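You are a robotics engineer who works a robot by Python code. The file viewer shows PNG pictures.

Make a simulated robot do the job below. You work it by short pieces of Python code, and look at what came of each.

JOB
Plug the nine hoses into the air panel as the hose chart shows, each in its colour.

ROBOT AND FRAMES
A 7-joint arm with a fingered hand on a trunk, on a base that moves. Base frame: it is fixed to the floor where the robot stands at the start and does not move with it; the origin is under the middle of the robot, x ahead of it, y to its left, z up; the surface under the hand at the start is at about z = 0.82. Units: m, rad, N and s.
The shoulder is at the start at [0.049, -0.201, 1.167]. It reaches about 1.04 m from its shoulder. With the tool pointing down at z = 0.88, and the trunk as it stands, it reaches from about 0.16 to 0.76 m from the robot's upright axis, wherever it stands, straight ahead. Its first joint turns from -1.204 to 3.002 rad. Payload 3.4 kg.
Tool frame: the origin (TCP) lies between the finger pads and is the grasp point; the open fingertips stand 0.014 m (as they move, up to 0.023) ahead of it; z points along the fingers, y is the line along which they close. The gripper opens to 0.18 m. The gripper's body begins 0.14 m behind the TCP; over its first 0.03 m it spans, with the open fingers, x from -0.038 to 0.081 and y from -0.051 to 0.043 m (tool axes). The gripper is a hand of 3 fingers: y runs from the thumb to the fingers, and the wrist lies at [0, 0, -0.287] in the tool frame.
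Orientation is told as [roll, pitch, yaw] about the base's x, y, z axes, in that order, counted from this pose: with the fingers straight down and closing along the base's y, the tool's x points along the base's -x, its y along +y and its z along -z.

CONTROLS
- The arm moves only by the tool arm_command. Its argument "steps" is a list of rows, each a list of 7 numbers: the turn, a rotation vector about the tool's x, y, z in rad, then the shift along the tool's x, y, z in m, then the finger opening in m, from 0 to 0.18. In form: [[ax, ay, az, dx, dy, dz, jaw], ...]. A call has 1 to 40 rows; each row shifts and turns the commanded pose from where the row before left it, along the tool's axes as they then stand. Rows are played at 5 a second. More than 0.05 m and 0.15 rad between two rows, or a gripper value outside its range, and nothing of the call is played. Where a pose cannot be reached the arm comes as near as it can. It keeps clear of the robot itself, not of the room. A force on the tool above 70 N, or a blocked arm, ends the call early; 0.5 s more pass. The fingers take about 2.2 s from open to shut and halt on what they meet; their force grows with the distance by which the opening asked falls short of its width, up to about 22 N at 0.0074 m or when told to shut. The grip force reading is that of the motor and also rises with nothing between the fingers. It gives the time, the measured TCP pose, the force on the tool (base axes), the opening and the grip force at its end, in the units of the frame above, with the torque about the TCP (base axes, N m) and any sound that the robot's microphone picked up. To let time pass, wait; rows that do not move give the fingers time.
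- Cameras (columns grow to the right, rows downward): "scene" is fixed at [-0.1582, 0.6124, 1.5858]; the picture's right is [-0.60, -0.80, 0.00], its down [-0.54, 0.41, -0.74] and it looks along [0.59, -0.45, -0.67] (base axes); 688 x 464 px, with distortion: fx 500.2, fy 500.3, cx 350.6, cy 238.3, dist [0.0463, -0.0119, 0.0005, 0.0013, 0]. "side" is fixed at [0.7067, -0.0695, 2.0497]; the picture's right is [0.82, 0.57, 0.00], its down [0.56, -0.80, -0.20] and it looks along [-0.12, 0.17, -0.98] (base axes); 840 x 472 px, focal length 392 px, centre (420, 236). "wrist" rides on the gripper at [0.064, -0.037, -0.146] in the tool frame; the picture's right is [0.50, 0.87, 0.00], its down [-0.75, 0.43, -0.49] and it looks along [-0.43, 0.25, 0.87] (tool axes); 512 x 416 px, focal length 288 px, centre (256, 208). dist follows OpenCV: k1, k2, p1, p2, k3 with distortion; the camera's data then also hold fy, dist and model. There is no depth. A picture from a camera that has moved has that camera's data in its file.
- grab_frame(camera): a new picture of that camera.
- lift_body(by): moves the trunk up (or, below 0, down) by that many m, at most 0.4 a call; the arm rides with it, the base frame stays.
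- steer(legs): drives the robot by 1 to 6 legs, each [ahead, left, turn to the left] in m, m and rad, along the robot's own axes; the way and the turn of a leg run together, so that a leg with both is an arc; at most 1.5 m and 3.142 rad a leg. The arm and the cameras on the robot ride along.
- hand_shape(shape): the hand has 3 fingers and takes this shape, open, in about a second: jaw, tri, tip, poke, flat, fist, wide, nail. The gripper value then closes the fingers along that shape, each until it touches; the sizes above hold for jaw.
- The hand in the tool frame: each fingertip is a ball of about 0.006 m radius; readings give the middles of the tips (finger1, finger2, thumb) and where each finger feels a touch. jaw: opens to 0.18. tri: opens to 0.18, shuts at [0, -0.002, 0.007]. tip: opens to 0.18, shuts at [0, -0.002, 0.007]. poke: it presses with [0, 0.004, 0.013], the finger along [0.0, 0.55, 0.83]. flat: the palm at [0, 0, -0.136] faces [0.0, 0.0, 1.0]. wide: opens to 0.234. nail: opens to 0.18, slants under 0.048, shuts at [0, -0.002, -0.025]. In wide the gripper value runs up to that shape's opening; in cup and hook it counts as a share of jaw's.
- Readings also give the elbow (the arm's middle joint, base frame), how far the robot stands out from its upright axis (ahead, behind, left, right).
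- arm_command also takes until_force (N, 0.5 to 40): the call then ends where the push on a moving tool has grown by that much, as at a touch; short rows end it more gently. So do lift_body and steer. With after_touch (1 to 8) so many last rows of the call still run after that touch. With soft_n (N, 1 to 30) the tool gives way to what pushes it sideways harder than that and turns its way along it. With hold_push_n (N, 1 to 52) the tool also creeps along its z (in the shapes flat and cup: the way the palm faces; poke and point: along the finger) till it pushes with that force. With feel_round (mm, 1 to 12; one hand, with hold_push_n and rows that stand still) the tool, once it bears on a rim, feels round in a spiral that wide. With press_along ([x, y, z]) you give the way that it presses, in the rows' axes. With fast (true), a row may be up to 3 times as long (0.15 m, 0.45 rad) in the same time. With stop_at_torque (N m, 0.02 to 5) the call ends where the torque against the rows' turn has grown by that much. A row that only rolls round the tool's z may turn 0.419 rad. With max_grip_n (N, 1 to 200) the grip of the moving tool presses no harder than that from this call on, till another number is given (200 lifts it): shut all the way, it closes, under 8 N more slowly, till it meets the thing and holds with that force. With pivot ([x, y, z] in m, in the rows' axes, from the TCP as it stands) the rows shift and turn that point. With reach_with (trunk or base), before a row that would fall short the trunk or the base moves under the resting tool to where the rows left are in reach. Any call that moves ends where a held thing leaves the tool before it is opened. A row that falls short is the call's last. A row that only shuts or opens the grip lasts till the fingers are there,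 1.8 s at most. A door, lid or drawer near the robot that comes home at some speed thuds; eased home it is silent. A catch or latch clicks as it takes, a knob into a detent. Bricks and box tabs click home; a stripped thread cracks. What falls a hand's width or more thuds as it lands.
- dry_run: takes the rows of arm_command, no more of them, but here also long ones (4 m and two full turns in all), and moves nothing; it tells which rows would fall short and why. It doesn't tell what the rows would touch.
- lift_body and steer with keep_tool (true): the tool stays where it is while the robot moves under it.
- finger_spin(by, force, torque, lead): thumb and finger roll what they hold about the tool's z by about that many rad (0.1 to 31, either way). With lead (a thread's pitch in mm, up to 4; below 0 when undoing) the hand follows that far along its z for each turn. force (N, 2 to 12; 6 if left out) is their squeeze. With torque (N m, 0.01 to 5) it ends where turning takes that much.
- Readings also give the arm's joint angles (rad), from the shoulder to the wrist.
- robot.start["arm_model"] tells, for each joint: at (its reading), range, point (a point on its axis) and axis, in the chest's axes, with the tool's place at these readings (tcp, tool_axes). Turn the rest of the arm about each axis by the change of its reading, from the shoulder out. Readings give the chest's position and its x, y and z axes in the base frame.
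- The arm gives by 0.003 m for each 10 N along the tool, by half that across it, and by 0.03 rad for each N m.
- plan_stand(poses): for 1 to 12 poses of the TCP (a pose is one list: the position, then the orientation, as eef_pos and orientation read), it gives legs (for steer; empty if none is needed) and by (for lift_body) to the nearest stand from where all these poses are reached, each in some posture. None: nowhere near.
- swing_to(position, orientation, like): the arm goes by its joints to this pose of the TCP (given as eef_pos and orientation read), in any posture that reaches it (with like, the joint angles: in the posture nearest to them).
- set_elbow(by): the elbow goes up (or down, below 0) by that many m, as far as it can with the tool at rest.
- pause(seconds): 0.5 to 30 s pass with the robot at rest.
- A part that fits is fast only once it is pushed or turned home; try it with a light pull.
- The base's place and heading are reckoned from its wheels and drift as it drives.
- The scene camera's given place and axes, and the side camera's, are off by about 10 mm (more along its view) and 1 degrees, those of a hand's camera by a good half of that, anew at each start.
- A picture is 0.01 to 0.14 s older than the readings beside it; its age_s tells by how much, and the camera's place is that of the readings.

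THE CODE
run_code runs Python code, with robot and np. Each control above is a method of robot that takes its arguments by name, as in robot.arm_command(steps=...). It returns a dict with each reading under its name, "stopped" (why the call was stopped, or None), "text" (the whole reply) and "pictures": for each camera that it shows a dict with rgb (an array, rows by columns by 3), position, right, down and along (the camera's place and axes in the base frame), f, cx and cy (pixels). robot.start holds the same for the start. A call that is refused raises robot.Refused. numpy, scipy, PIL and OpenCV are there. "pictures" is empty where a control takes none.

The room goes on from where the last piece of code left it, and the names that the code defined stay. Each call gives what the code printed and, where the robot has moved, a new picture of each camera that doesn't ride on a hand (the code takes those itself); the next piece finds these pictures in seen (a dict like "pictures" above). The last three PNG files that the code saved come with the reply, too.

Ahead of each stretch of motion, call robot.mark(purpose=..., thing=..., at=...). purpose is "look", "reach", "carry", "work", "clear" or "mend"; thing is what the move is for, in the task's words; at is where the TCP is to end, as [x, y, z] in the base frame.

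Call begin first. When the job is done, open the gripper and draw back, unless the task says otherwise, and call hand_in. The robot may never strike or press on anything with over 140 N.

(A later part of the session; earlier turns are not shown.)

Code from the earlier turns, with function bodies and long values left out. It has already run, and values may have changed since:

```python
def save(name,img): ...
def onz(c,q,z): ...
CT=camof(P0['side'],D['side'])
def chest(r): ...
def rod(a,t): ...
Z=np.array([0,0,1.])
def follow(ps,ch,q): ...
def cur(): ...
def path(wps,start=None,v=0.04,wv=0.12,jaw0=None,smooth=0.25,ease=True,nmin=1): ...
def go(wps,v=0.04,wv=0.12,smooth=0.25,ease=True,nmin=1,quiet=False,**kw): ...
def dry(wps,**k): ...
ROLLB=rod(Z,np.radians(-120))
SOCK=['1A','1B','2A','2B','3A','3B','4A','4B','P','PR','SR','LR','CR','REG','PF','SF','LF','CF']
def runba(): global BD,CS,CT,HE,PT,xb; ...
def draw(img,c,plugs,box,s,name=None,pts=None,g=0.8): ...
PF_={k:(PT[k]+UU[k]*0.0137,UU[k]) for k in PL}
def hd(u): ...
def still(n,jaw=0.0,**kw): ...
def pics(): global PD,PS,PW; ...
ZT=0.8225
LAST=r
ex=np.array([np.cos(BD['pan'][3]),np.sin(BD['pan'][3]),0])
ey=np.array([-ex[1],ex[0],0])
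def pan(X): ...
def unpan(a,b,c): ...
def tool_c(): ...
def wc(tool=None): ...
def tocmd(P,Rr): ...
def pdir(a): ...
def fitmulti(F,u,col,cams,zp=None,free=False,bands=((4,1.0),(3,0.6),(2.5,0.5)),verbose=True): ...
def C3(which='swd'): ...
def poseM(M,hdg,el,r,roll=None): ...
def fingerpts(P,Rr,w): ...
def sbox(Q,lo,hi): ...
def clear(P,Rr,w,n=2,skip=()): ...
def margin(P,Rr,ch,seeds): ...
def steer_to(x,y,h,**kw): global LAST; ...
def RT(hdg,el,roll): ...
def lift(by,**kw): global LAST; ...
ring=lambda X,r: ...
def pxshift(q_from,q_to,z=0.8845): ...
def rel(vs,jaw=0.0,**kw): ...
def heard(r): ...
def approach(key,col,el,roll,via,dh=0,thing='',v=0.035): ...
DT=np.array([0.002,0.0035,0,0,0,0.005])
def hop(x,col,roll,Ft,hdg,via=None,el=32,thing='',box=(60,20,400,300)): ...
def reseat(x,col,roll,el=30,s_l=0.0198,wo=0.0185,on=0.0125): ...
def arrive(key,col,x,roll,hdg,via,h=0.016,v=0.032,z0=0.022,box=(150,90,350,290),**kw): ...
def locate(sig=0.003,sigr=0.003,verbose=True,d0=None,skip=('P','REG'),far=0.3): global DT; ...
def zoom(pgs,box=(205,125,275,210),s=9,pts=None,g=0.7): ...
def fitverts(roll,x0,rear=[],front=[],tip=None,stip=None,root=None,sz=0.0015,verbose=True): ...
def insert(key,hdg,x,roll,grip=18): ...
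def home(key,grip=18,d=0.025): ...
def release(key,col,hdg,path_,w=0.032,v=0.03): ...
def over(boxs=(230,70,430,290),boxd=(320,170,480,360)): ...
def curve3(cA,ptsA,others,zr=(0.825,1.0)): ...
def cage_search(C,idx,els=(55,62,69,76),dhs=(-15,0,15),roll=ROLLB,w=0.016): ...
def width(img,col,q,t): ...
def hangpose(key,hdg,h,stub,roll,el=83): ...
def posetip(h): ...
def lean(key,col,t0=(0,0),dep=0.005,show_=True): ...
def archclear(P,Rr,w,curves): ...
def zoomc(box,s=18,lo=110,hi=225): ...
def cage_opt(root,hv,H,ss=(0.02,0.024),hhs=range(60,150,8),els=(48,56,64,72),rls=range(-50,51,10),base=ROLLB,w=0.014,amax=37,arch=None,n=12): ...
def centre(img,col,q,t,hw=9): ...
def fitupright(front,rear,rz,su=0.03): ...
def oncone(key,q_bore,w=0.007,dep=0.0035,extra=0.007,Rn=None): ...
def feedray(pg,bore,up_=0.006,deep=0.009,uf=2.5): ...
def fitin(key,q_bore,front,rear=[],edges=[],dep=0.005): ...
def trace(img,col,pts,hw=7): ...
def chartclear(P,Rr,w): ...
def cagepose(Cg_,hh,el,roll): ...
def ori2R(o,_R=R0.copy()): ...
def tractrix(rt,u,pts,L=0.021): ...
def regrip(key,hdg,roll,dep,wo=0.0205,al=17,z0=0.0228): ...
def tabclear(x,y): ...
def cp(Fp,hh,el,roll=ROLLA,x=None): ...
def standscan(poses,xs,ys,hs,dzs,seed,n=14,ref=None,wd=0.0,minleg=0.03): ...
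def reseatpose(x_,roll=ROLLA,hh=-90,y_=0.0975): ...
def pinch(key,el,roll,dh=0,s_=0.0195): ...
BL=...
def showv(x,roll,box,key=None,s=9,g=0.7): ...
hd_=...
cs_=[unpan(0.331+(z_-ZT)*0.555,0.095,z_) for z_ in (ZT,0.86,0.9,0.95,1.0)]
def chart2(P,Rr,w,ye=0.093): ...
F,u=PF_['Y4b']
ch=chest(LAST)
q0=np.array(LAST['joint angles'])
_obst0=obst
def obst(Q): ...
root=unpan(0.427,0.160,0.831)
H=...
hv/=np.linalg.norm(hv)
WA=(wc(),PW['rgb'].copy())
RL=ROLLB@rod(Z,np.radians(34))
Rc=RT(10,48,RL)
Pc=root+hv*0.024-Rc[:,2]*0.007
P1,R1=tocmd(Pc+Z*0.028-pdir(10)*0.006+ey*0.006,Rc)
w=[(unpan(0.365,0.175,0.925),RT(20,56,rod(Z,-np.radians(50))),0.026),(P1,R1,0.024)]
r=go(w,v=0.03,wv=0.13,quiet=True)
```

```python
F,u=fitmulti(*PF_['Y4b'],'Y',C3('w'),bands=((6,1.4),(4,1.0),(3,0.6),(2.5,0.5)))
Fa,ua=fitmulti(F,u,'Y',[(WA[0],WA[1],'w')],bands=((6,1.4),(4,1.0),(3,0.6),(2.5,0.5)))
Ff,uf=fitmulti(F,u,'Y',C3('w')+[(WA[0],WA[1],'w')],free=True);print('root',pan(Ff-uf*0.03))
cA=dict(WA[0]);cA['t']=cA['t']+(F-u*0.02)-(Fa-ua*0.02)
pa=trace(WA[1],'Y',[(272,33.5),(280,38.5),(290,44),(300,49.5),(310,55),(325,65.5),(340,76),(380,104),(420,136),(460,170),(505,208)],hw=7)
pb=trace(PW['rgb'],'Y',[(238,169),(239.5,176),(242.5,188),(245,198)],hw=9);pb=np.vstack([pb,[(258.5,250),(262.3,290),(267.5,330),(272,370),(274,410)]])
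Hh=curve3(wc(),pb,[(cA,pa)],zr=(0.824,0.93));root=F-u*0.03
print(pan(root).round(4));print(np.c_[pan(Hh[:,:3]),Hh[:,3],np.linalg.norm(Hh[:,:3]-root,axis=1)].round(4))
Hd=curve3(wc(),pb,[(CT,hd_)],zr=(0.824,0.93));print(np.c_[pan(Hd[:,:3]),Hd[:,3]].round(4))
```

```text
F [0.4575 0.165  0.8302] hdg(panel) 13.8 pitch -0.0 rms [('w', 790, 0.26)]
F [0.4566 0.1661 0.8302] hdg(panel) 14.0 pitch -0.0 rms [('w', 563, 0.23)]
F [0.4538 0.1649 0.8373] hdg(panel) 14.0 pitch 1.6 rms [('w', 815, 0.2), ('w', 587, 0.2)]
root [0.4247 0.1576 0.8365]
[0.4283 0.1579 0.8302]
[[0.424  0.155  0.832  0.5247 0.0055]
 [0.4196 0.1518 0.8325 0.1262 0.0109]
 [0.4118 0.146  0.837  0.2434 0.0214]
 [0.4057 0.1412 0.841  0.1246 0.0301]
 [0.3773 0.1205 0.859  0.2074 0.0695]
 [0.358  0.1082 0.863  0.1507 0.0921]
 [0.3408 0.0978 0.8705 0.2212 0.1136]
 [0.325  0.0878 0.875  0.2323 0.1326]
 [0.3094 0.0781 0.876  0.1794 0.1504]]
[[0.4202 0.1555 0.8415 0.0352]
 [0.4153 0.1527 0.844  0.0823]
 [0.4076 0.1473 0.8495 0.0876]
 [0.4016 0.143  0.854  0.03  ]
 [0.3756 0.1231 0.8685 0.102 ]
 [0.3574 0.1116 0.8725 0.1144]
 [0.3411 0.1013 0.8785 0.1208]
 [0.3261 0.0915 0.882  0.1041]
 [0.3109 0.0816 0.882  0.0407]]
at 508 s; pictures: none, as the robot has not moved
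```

```python
H=np.vstack([root,Hh[2:,:3]]);H[1:3,2]+=0.0005;PF_['Y4b']=(F,u)
hv=H[2]-H[0];hv/=np.linalg.norm(hv);print(hd(-hv)-hd(ex),np.degrees(np.arcsin(hv[2])))
oc=cage_opt(root,hv,H,ss=(0.022,0.026),hhs=range(0,40,5),els=(38,43,48),rls=range(-60,61,10),base=ROLLB,w=0.014,amax=33)
def hoseclear(P,Rr,w,H):
    D=np.vstack([np.linspace(a,b,10) for a,b in zip(H[:-1],H[1:])]);fp=fingerpts(P,Rr,w)[:72]
    return ((np.linalg.norm(fp[:,None,:3]-D[None],axis=2).min(1)-fp[:,3]-0.003).reshape(3,24).min(1)*1000).round(1)
```

```text
36.4 21.942004640766378
[np.float64(3.6), 0.026, 5, 38, 20, 31, (3.6, 'table', 'f2', 0), np.float64(2.6)]  0.85
[3.2, 0.026, 10, 43, 30, 30, (3.2, 'table', 'f2', 0), np.float64(2.7)]  0.95
[2.5, 0.026, 5, 38, 30, 31, (2.5, 'table', 'f2', 0), np.float64(2.4)]  0.86
[2.5, 0.026, 10, 38, 30, 28, (2.5, 'table', 'f2', 0), np.float64(2.9)]  0.83
[2.1, 0.022, 5, 38, 20, 31, (2.1, 'table', 'f2', 0), np.float64(2.3)]  0.88
[1.7, 0.022, 10, 43, 30, 30, (1.7, 'table', 'f2', 0), np.float64(2.3)]  1.0
[1.5, 0.022, 15, 48, 40, 31, (1.5, 'chart', 'f1', 17), np.float64(2.1)]  0.6
[1.2, 0.026, 5, 38, 40, 31, (1.2, 'table', 'f2', 8), np.float64(2.4)]  0.89
[1.2, 0.026, 10, 38, 40, 28, (1.2, 'chart', 'f1', 15), np.float64(2.9)]  0.84
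[1.0, 0.022, 5, 38, 30, 31, (1.0, 'table', 'f2', 0), np.float64(2.4)]  0.89
[1.0, 0.022, 10, 38, 30, 28, (1.0, 'table', 'f2', 0), np.float64(2.6)]  0.87
[1.0, 0.022, 10, 43, 40, 30, (1.0, 'table', 'f2', 0), np.float64(2.5)]  0.94
at 508 s; pictures: none, as the robot has not moved
```

```python
RL=ROLLB@rod(Z,np.radians(30));Rc=RT(10,43,RL);Pc=root+hv*0.025-Rc[:,2]*0.007;lat=pdir(36+90)
a0,A0=tool_c();best_=[]
for l1 in (0.0,0.006,0.012,0.018):
  for h1 in (0.012,0.018):
    for l2 in (0.004,0.008,0.012):
      for h2 in (0.001,0.003,0.006):
        w=[(Pc+lat*l1+Z*h1,Rc,0.02),(Pc+lat*l2+Z*h2,Rc,0.017),(Pc,Rc,0.014)]
        pl=path(w,start=(a0,A0),v=0.002,ease=False,smooth=0.1)
        hc=min(hoseclear(*p_,H).min() for p_ in pl);oc_=min(clear(*p_,1)[0][0] for p_ in pl[::2]);best_.append((round(min(hc,oc_+1),1),hc,oc_,l1,h1,l2,h2))
best_.sort(reverse=True);print(best_[:8]);print(hoseclear(a0,A0,0.024,H),hoseclear(Pc,Rc,0.014,H),clear(Pc,Rc,0.014,3))
```

```text
[(np.float64(2.4), np.float64(2.4), 2.8, 0.018, 0.012, 0.008, 0.001), (np.float64(2.2), np.float64(2.2), 2.8, 0.018, 0.018, 0.012, 0.001), (np.float64(2.2), np.float64(2.2), 2.8, 0.018, 0.012, 0.012, 0.001), (np.float64(2.1), np.float64(2.1), 2.8, 0.018, 0.018, 0.008, 0.001), (np.float64(2.0), np.float64(2.0), 3.1, 0.018, 0.018, 0.012, 0.003), (np.float64(2.0), np.float64(2.0), 3.1, 0.018, 0.012, 0.012, 0.003), (np.float64(1.8), np.float64(1.8), 2.8, 0.018, 0.012, 0.008, 0.003), (np.float64(1.8), np.float64(1.8), 2.8, 0.018, 0.012, 0.004, 0.001)]
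[32.4  3.2 32.8] [4.4 2.6 2.8] [(2.8, 'table', 'f2', 0), (6.3, 'chart', 'f2', 13), (25.7, 'plate', 'f2', 16)]
at 508 s; pictures: none, as the robot has not moved
```

```python
w=[(*tocmd(Pc+lat*0.017+Z*0.012,Rc),0.02),(*tocmd(Pc+lat*0.008+Z*0.001,Rc),0.017),(*tocmd(Pc,Rc),0.014)]
r=go(w,v=0.007,smooth=0.1,quiet=True,max_grip_n=5);print(r['contact_force'],(1000*(cur()[0]-w[-1][0])).round(1),r['fingertips'],[l for l in r['text'].split('\n') if 'touch' in l])
pics();F2,u2=fitmulti(F,u,'Y',C3('w'),bands=((6,1.4),(4,1.0),(3,0.6),(2.5,0.5)))
a,A=tool_c();draw(PW['rgb'],wc(),[(F2,u2)],(170,90,330,300),5,'a.png',list(H)+[a+A@np.array([0,0,0.007])],g=0.7)
```

```text
[0.4, -0.2, 0.5] [-2.6  2.1 -1.8] [[0.0124, 0.0072, 0.007], [-0.012, 0.0059, 0.0079], [0.0002, -0.0133, 0.0065]] []
F [0.456  0.1655 0.8302] hdg(panel) 12.6 pitch 0.0 rms [('w', 925, 0.26)]
at 517 s; pictures: scene, side, a.png
```

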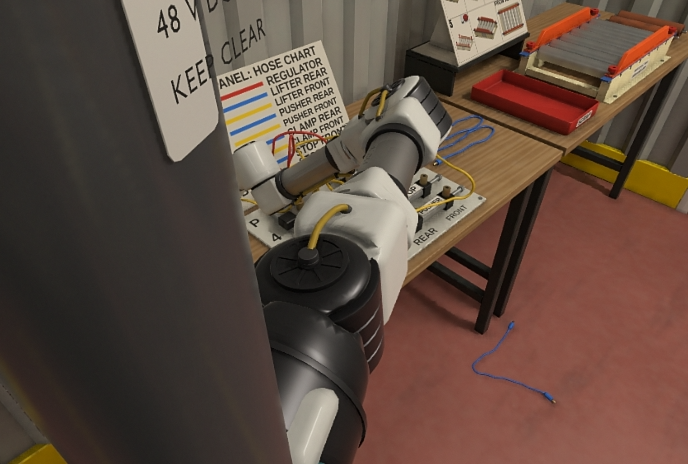

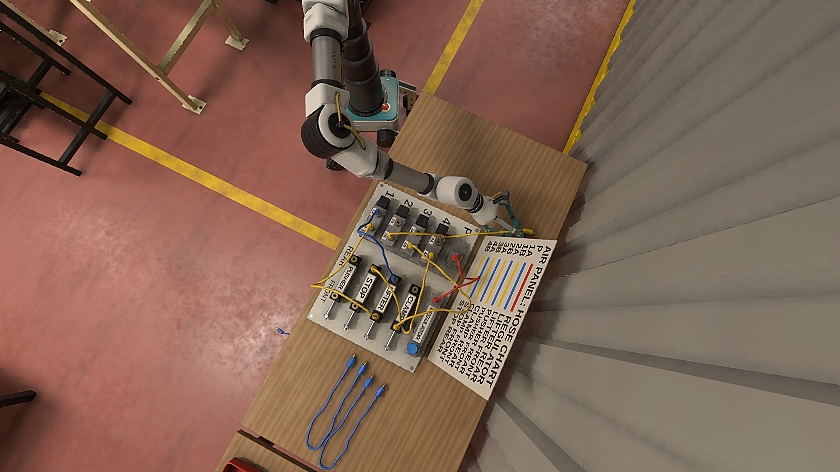

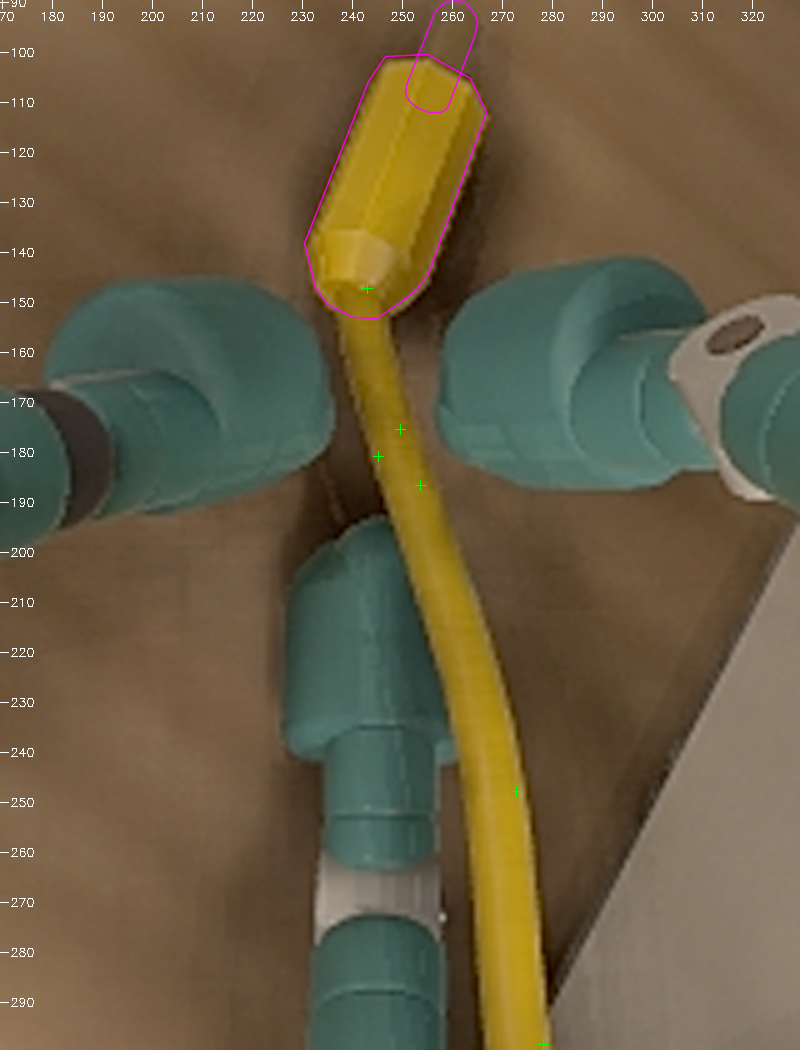

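```python
print(LAST['chest position'],LAST['trunk travel left (down, up)'],LAST['joint angles'],LAST['elbow'],[l for l in LAST['text'].split('\n') if 'reach' in l])
r=rel([-lat*0.001],jaw=0.0,max_grip_n=8,quiet=True);r=still(2,0.0,quiet=True)
print(r['gripper_width'],r['grasp_force'],r['contact_force'],r['fingertips'],[l for l in r['text'].split('\n') if 'touch' in l])
pics();draw(PW['rgb'],wc(),[],(170,90,330,300),5,'a.png',None,g=0.7)
```

```text
[-0.0516, 0.6228, 1.2516] [-0.359, 0.184] [1.497, 1.6, -2.19, 1.525, 0.291, -0.152, 3.016] [0.2952, 0.1619, 1.2308] []
0.0 7.9 [-1.3, -0.3, 1.8] [[0.0076, 0.0036, 0.0086], [-0.0068, 0.0026, 0.0087], [0.0002, -0.0064, 0.0081]] []
at 519 s; pictures: scene, side, a.png
```

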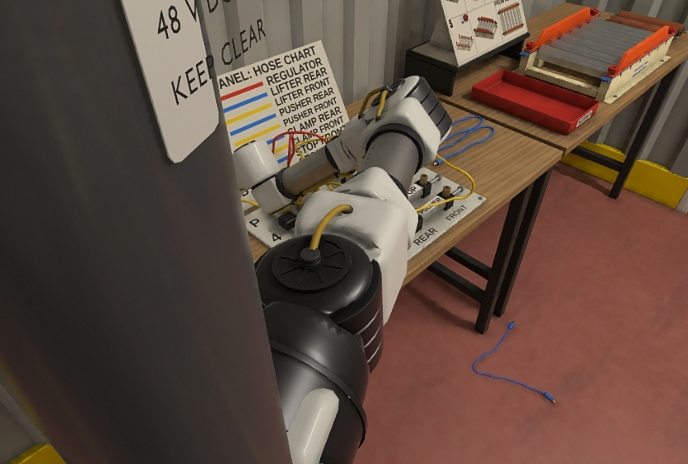

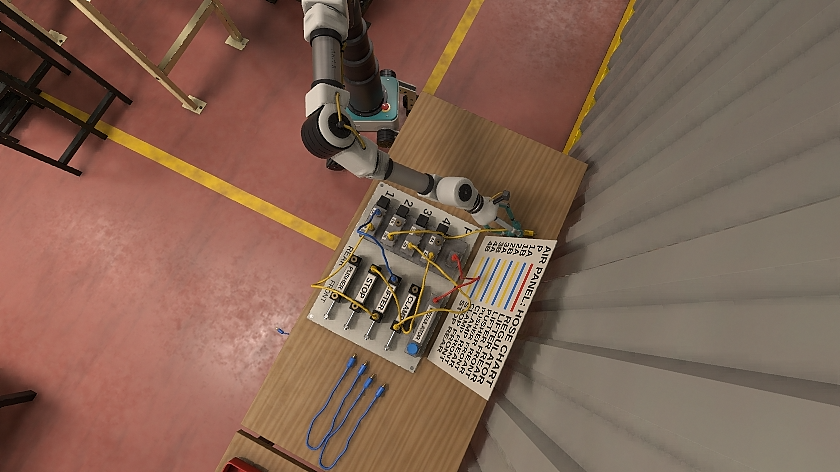

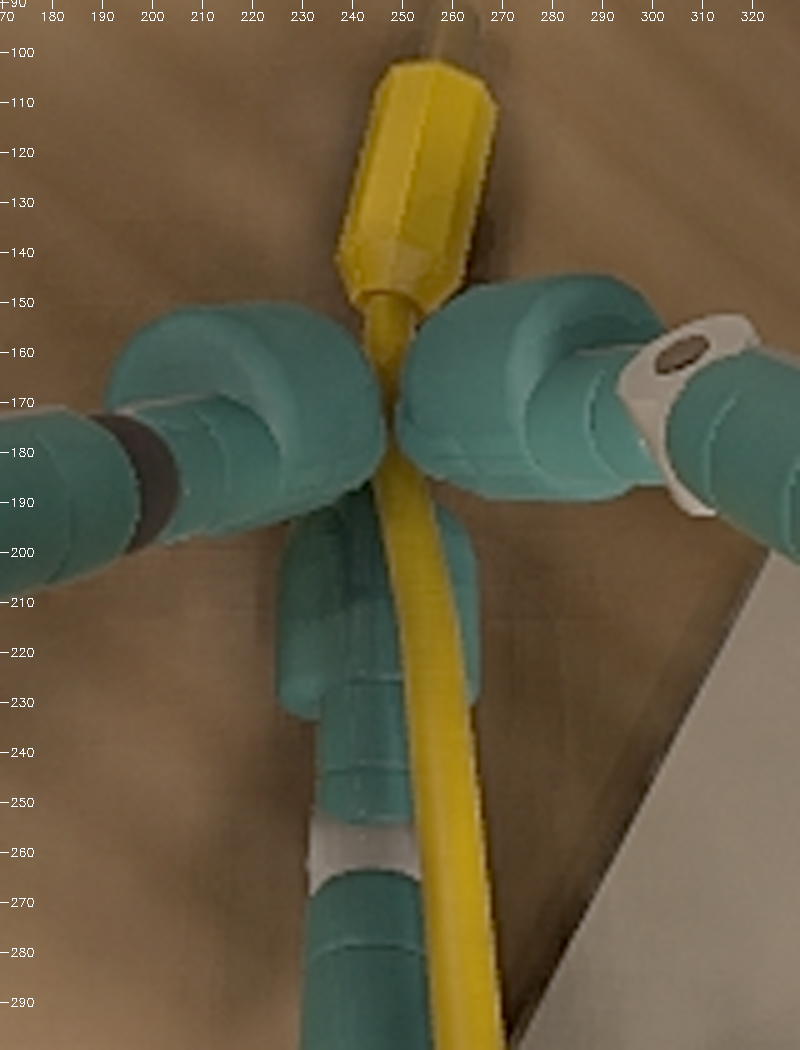

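```python
a0,A0=cur()
def tp(p_,hh,el,roll=None): return tocmd(unpan(*p_),RT(hh,el,RL if roll is None else roll))
w=[(a0+Z*0.035+ey*0.02-ex*0.015,tp((0,0,0),14,52)[1],0.0),(*tp((0.31,0.22,0.96),45,72),0.0),(*tp((0.13,0.22,1.01),100,85),0.0),(*tp((-0.03,0.16,1.03),135,88),0.0),(*tp((-0.085,0.06,1.04),150,88),0.0)]
r=dry(w,v=0.04,wv=0.12)
pl=path(w,v=0.04,wv=0.12);print([(clear(p_+DT[:3],R_,0.006,1)[0][:2],archclear(p_+DT[:3],R_,0.006,{'b':BL})[0]) for p_,R_,j in pl[::2]])
ch=chest(LAST)
for o in follow([p_[:2] for p_ in w]+[tp((-0.08,-0.15,1.05),170,88),tp((0,-0.28,1.0),180,88),tp((0,-0.28,0.945),180,88)],ch,margin(*w[0][:2],ch,[np.array(LAST['joint angles'])])[1]): print(o)
o2=standscan([tp((-0.08,-0.15,1.05),170,88),tp((0,-0.28,1.0),180,88),tp((0,-0.28,0.945),180,78),tp((0,-0.28,0.945),180,100)],(-0.08,-0.03,0.02),(0.3,0.38,0.45),(0.2,0.4,0.59),(0.09,),np.array([1.3,2.2,-1.8,1.6,1.5,-1.2,-0.7]),wd=0.15,n=10)
```

```text
25 every row is in reach
fingertips at the last pose, as now bent (base frame): [[0.321, 0.173, 1.034], [0.335, 0.166, 1.034], [0.325, 0.159, 1.035]]
[((15.4, 'table'), 0.187), ((49.1, 'chart'), 0.207), ((82.4, 'chart'), 0.228), ((113.2, 'table'), 0.263), ((131.2, 'table'), 0.273), ((143.7, 'table'), 0.272), ((156.1, 'table'), 0.273), ((168.5, 'table'), 0.258), ((178.3, 'table'), 0.227), ((184.6, 'coil1'), 0.197), ((174.2, '1A'), 0.179), ((144.0, '1A'), 0.141), ((139.4, '1A'), 0.129)]
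(array([ 1.65,  1.6 , -1.65,  1.7 ,  1.63, -1.24,  1.33]), np.float64(0.0), np.float64(0.77), array([0.31, 0.16, 1.25]))
(array([ 1.43,  1.83, -1.29,  2.14,  1.74, -1.6 ,  0.6 ]), np.float64(0.0), np.float64(0.38), array([0.23, 0.11, 1.27]))
(array([ 1.29,  2.33, -1.18,  2.47,  1.86, -1.51, -0.16]), np.float64(0.0), np.float64(0.04), array([0.05, 0.09, 1.33]))
(array([ 1.33,  2.53, -1.26,  2.34,  1.85, -1.54, -0.76]), np.float64(0.0), np.float64(0.03), array([-0.03,  0.1 ,  1.34]))
(array([ 1.17,  2.4 , -1.35,  1.67,  1.87, -1.5 , -1.66]), np.float64(0.0), np.float64(0.04), array([0.03, 0.1 , 1.37]))
(array([ 1.01,  1.89, -1.34,  0.73,  1.91, -1.51, -2.27]), np.float64(0.0), np.float64(0.36), array([0.22, 0.12, 1.31]))
(array([ 1.09,  1.85, -1.54,  0.73,  1.99, -1.4 , -2.28]), np.float64(0.0), np.float64(0.61), array([0.23, 0.12, 1.29]))
0.33 (-0.08, 0.45, 0.4, 0.09) [0.36, 0.57, 0.51, 0.5] [ 1.18  2.21 -1.11  2.15  1.85 -1.5  -1.15]
0.25 (-0.03, 0.45, 0.2, 0.09) [0.29, 0.53, 0.35, 0.59] [ 1.02  2.07 -0.91  2.23  1.87 -1.48 -1.1 ]
0.21 (-0.03, 0.45, 0.4, 0.09) [0.24, 0.51, 0.56, 0.4] [ 1.28  2.33 -1.18  2.26  1.85 -1.52 -1.16]
0.19 (-0.08, 0.45, 0.2, 0.09) [0.41, 0.37, 0.23, 0.78] [ 0.85  1.96 -0.75  2.1   1.85 -1.5  -1.08]
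0.18 (-0.08, 0.38, 0.4, 0.09) [0.22, 0.58, 0.52, 0.48] [ 1.16  2.17 -1.03  2.29  1.87 -1.5  -0.95]
0.17 (-0.08, 0.38, 0.2, 0.09) [0.27, 0.38, 0.22, 0.61] [ 0.84  1.88 -0.66  2.24  1.84 -1.55 -0.87]
0.14 (0.02, 0.45, 0.2, 0.09) [0.18, 0.57, 0.5, 0.51] [ 1.18  2.18 -1.04  2.34  1.87 -1.5  -1.12]
0.1 (-0.08, 0.38, 0.59, 0.09) [0.14, 0.38, 0.53, 0.26] [ 1.34  2.42 -1.22  2.31  1.86 -1.53 -1.02]
0.09 (-0.08, 0.3, 0.2, 0.09) [0.15, 0.32, 0.24, 0.43] [ 1.    1.67 -0.67  2.36  1.81 -1.71 -0.6 ]
0.09 (-0.03, 0.38, 0.2, 0.09) [0.14, 0.55, 0.36, 0.48] [ 0.95  2.03 -0.78  2.37  1.89 -1.47 -0.89]
at 519 s; pictures: scene, side
```

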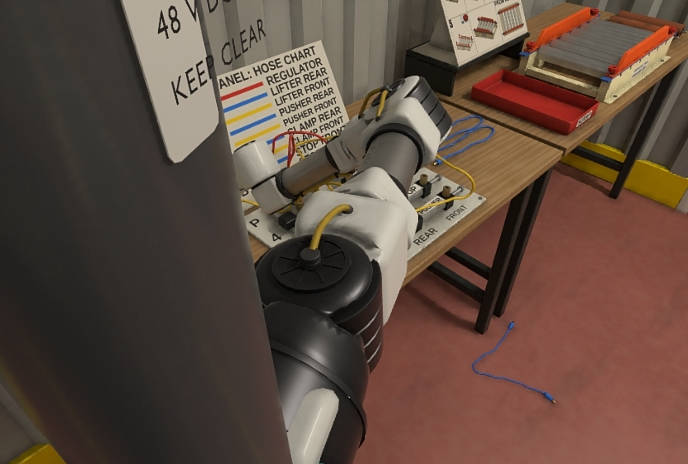

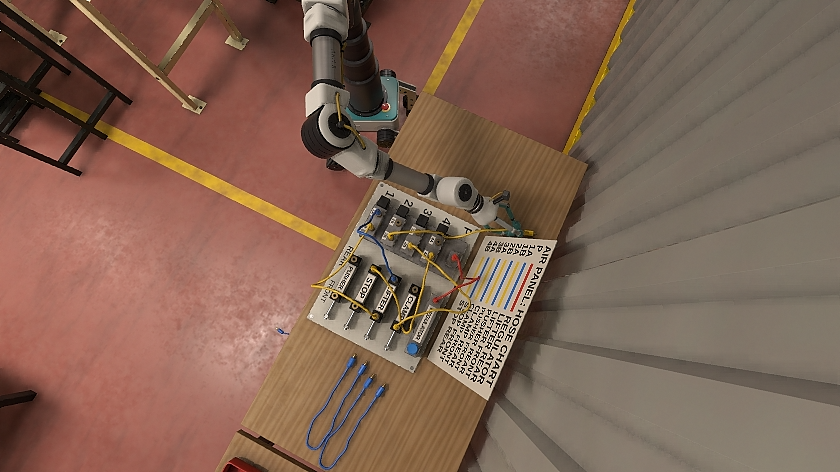

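```python
robot.mark(purpose='carry',thing='yellow hose plug to socket PUSHER FRONT',at=[float(v) for v in tp((0,-0.2806,0.975),180,88)[0]])
w=[(a0+Z*0.035+ey*0.018-ex*0.017,tp((0,0,0),14,52)[1],0.0),(*tp((0.29,0.19,0.96),48,72),0.0),(*tp((0.12,0.15,1.0),105,85),0.0),(*tp((-0.02,0.09,1.03),140,88),0.0),(*tp((-0.07,-0.01,1.04),155,88),0.0)]
r=dry(w,v=0.04,wv=0.12);assert 'every row' in r['text']
pl=path(w,v=0.04,wv=0.12);print(min(archclear(p_+DT[:3],R_,0.006,{'b':BL})[0] for p_,R_,j in pl))
r=go(w,v=0.04,wv=0.12,quiet=True);print(r['stopped'],r['contact_force'],r['fingertips'],r['joint angles'],r['chest position'],heard(r))
pics();save('a.png',draw(PW['rgb'],wc(),[],(0,0,512,416),2,None,[PT[k] for k in SOCK]))
save('b.png',draw(PD['rgb'],CT,[],(270,150,480,330),5))
```

```text
26 every row is in reach
fingertips at the last pose, as now bent (base frame): [[0.346, 0.105, 1.034], [0.36, 0.099, 1.034], [0.351, 0.092, 1.034]]
0.081
None [0.2, 0.6, -0.3] [[0.0076, 0.0036, 0.0086], [-0.0073, 0.0014, 0.0082], [0.0002, -0.0064, 0.0081]] [1.573, 2.436, -1.325, 2.129, 1.724, -1.78, -0.972] [-0.0549, 0.6226, 1.2521] []
at 526 s; pictures: scene, side, a.png, b.png
```

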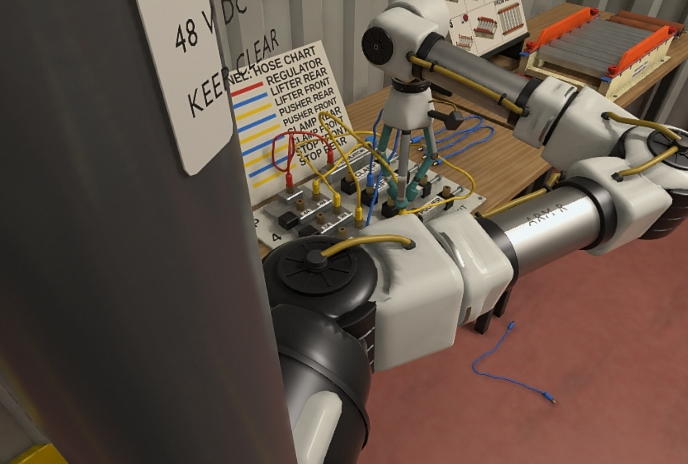

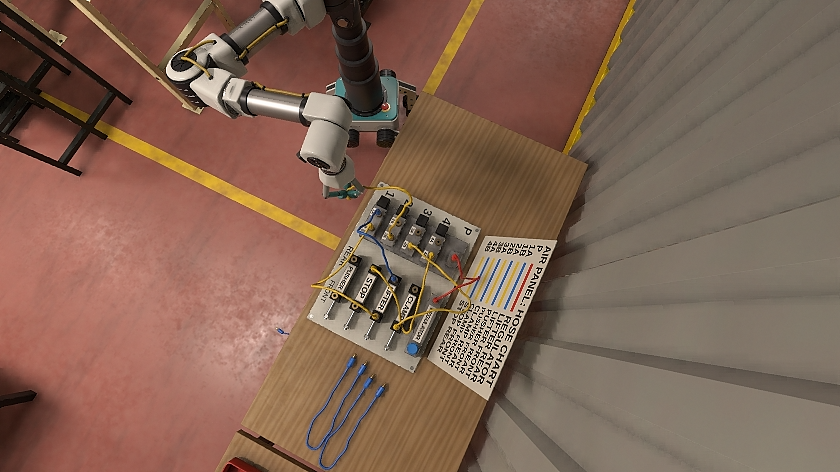

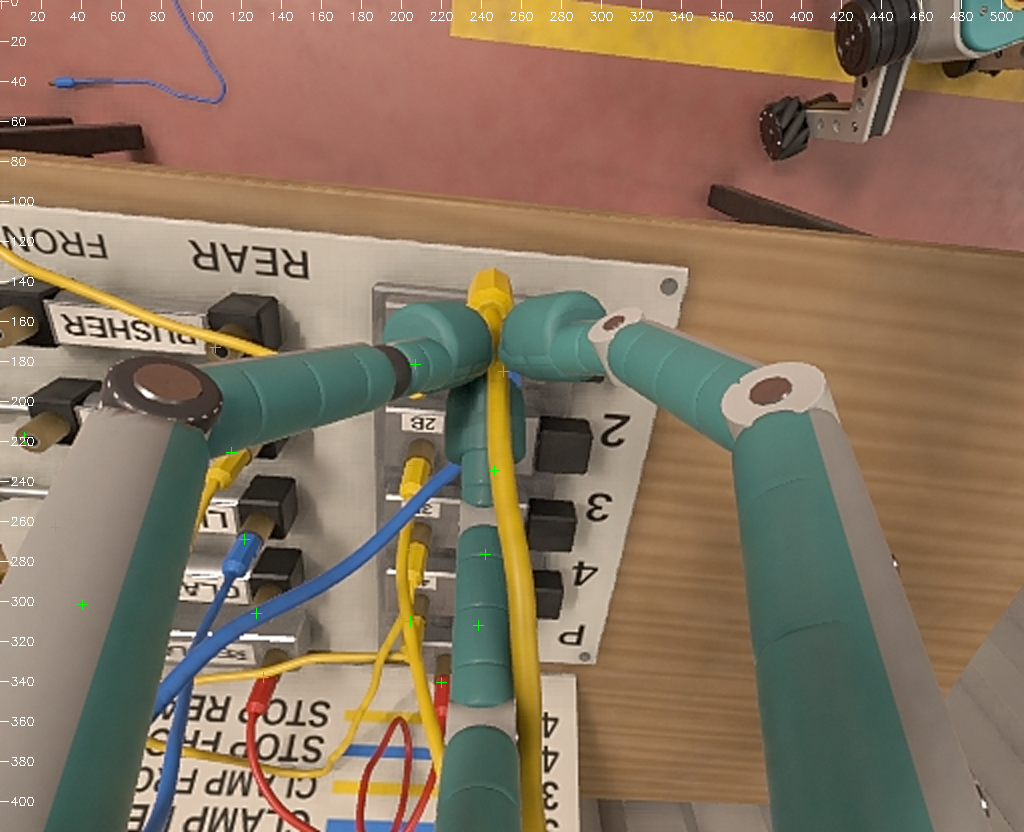

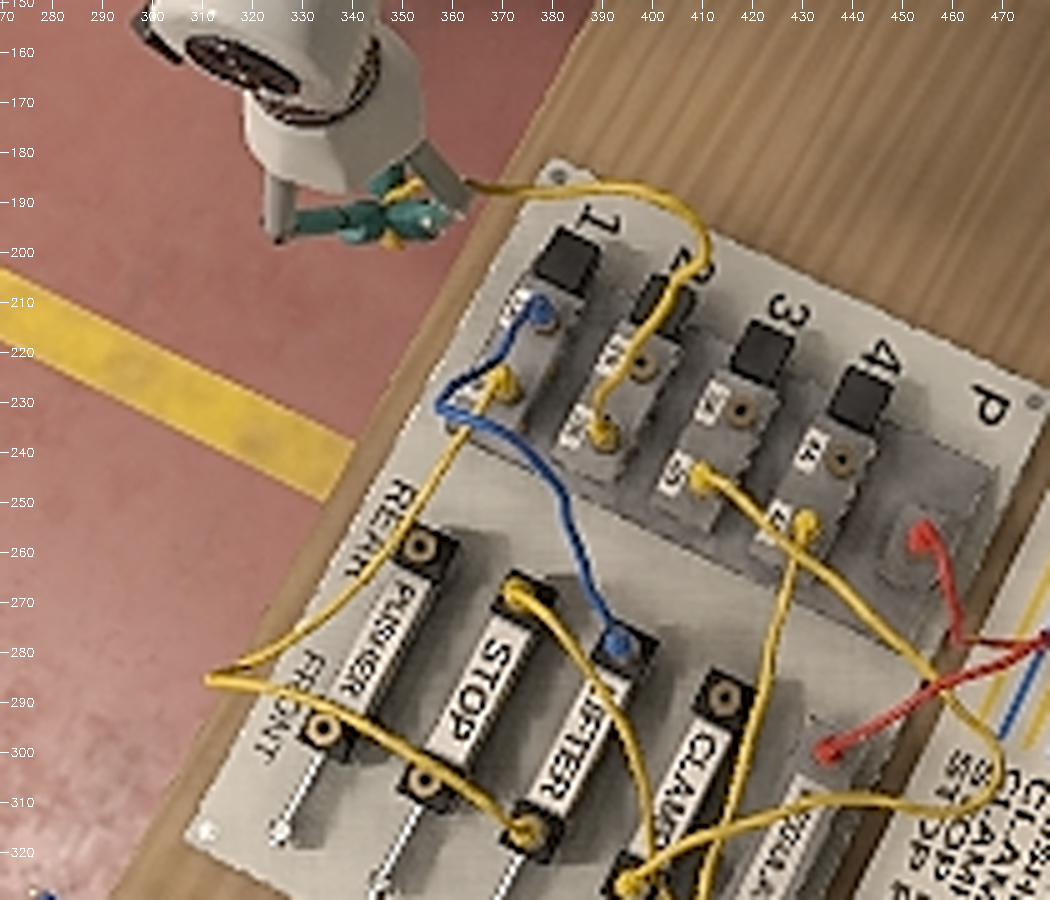

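```python
r=steer_to(-0.03,0.44,0.57);print(pan(cur()[0]),heard(r))
pics();locate(sig=0.008,sigr=0.01)
save('a.png',draw(PW['rgb'],wc(),[],(0,0,512,416),2,None,[PT[k] for k in SOCK]))
save('b.png',draw(PD['rgb'],CT,[],(270,170,480,350),5))
draw(PW['rgb'],wc(),[],(222,122,272,182),16,'c.png',g=0.8)
```

```text
t 528.1 p [0.376, -0.095, 1.0414] o [-0.005, 0.037, -0.315] F [0.4, -0.6, -0.5] T [0.01, 0.05, 0.02] w 0.0 g 8.0 stop None
  q [1.573, 2.436, -1.325, 2.129, 1.724, -1.78, -0.974] tips [[0.0076, 0.0036, 0.0086], [-0.0073, 0.0014, 0.0082], [0.0002, -0.0064, 0.0081]]
base [-0.0301, 0.4382, 0.572]
[-0.0798 -0.211   1.0414] []
no sockets
at 529 s; pictures: scene, side, a.png, b.png, c.png
```

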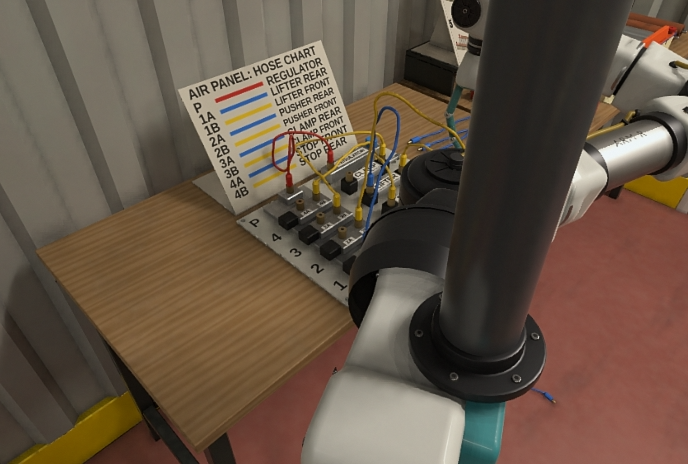

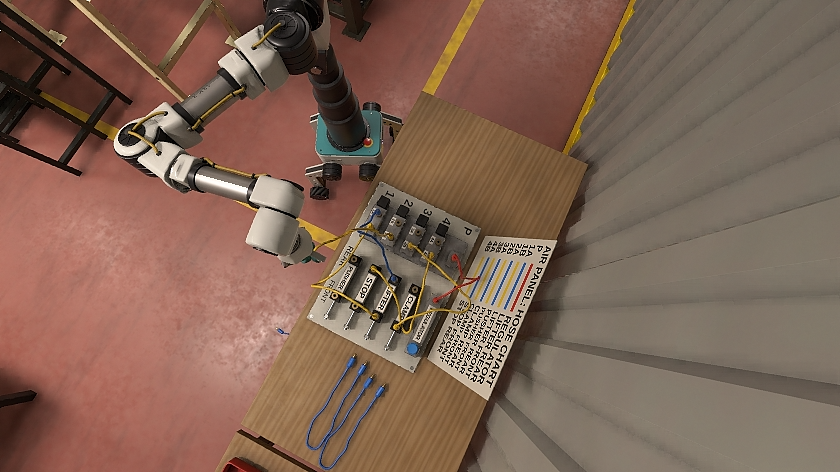

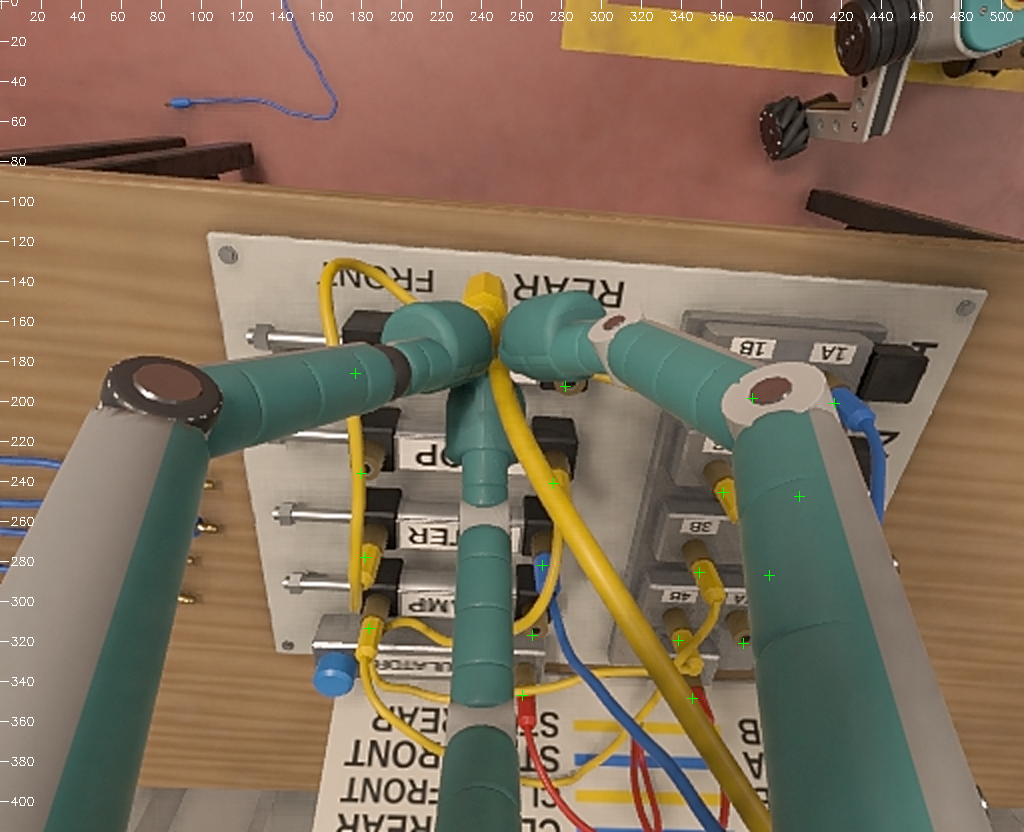

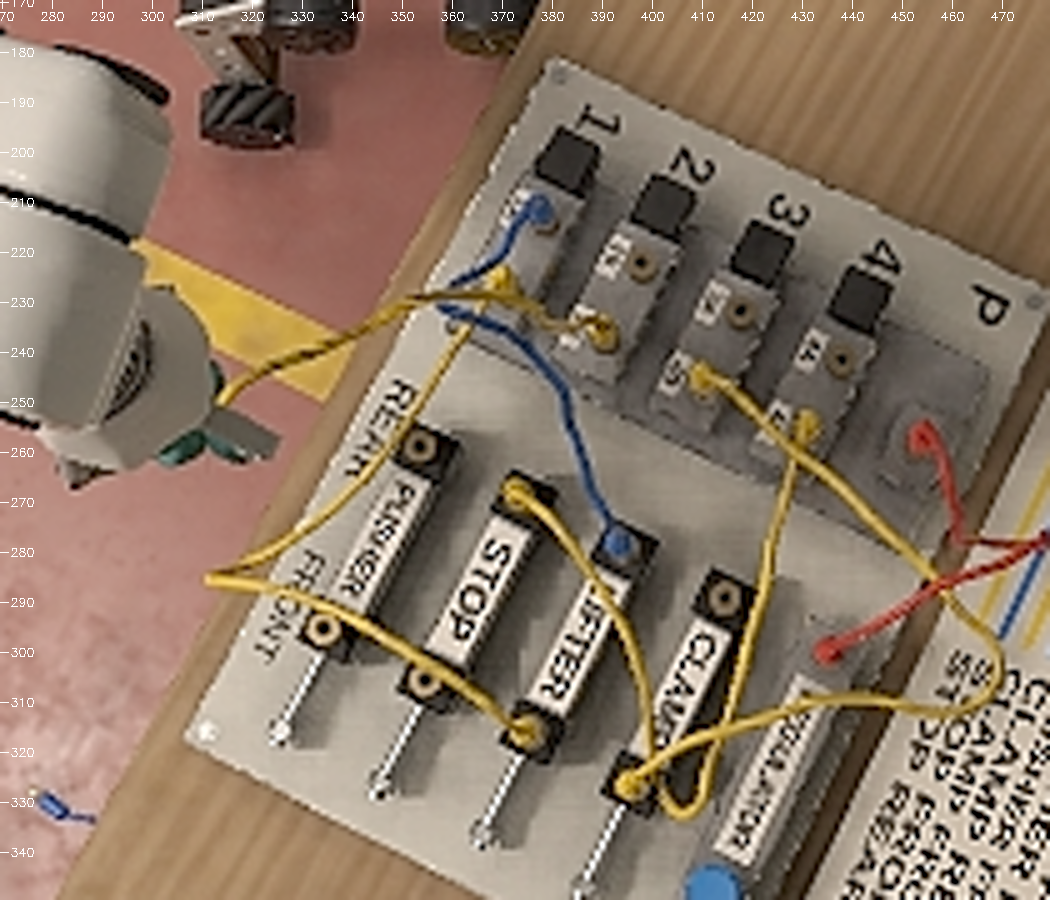

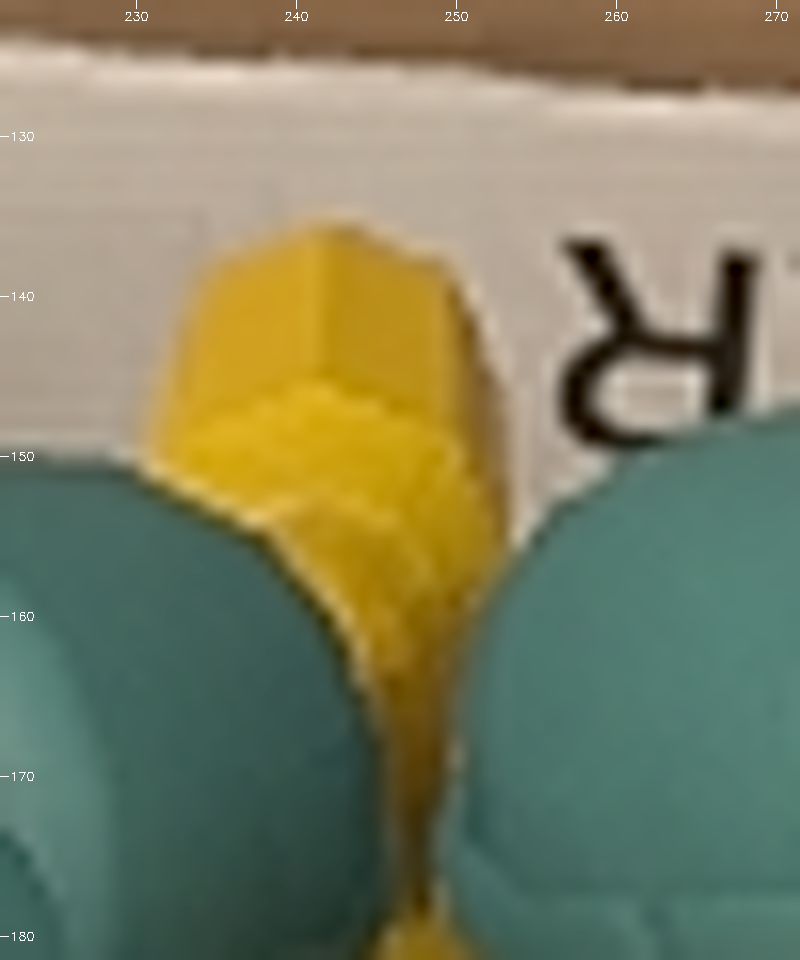

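```python
a,A=tool_c()
print('screws',[(k,(1000*(pan(onz(wc(),q,0.8301))-pan(PT[k]))).round(1)) for k,q in (('s4',(113,126.5)),('s1',(482,153)))])
for rz in (0.026,0.030,0.034):
    pg=fitupright([(234.5,138.3),(242,135.2),(249.3,138)],[(232.5,148.5),(241.4,145),(250,148.7)],rz)
    v_=pg[0]-pg[1]*0.031-(a+A@np.array([0,-0.0005,0.008]));print('  stub len',round(1000*np.linalg.norm(v_),1),'tilt',np.degrees(np.arccos(-v_[2]/np.linalg.norm(v_))).round(1),'toward',round(hd(v_)-hd(ex)))
# stub length from the picture at the moment of clamping
print(np.linalg.norm(Pc+Rc[:,2]*0.007+np.array([-2.6,2.1,-1.8])*1e-3-(F2-u2*0.031)))
```

```text
screws [('s4', array([-3.7,  1.9, -0. ])), ('s1', array([-3.7, -0.1, -0. ]))]
root(tool) [ 3. -5. 26.] tilt [ 0.1 -0.3] cost 1.67 tip px [242.5 140.4]
  stub len 18.8 tilt 18.2 toward -154
root(tool) [ 1.7 -4.5 30. ] tilt [-0.2 -0.4] cost 1.12 tip px [242.4 140.2]
  stub len 22.4 tilt 12.5 toward -147
root(tool) [ 0.5 -4.  34. ] tilt [-0.5 -0.5] cost 1.18 tip px [242.4 140.1]
  stub len 26.2 tilt 8.6 toward -137
0.02328422139674098
at 529 s; pictures: none, as the robot has not moved
```

```python
DT[:2]+=(ex*0.0037-ey*0.001)[:2]
pg=fitupright([(234.5,138.3),(242,135.2),(249.3,138)],[(232.5,148.5),(241.4,145),(250,148.7)],0.0308)
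a,A=tool_c();rtt=A.T@(pg[0]-pg[1]*0.031-a);sv=A@(rtt-np.array([0,-0.0005,0.008]));sv/=np.linalg.norm(sv)
ax=np.cross(sv,-Z);Rn_=rod(Z,np.radians(12))@rod(ax/np.linalg.norm(ax),np.arcsin(np.linalg.norm(ax)))@A
def hp(p_): return tocmd(p_-Rn_@rtt,Rn_)
rt_=PT['PF']+Z*(0.044+0.024)
w=[(*hp(unpan(-0.035,-0.29,1.025)),0.0),(*hp(unpan(-0.005,-0.297,0.995)),0.0),(*hp(rt_),0.0)]
r=dry(w,v=0.02);assert 'every row' in r['text']
print(clear(*hp(PT['PF']+Z*0.028),0.006,2),archclear(*hp(rt_),0.006,{'b':BL}),margin(*hp(PT['PF']+Z*0.028),chest(LAST),[np.array(LAST['joint angles'])]))
r=go(w,v=0.02,quiet=True);print(r['stopped'],r['contact_force'],r['fingertips'],r['joint angles'],heard(r))
pics();locate(sig=0.005,sigr=0.005)
save('b.png',draw(PW['rgb'],wc(),[],(0,0,512,416),2,None,[PT[k] for k in SOCK]))
draw(PW['rgb'],wc(),[],(215,115,285,185),13,'a.png',[PT['PF']],g=0.8)
```

```text
root(tool) [ 1.5 -4.4 30.8] tilt [-0.3 -0.4] cost 1.09 tip px [242.4 140.2]
12 every row is in reach
fingertips at the last pose, as now bent (base frame): [[0.449, -0.152, 0.976], [0.464, -0.157, 0.977], [0.456, -0.164, 0.975]]
[(45.3, 'PF', 'th', 0), (60.3, 'cyl0', 'th', 0)] (0.153, 'b', 40) (0.29, array([ 1.4947,  2.2804, -1.58  ,  1.7121,  1.7878, -1.392 , -1.4907]))
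None [0.8, -0.1, -0.6] [[0.008, 0.0051, 0.0093], [-0.0073, 0.0014, 0.0082], [0.0002, -0.0064, 0.0081]] [1.667, 2.297, -1.515, 1.728, 1.702, -1.593, -1.459] []
DT [ 7.9  3.1 -0.1 -0.1 -0.   9.7] {'PR': 0.1, 'PF': 0.0}
at 532 s; pictures: scene, side, b.png, a.png
```

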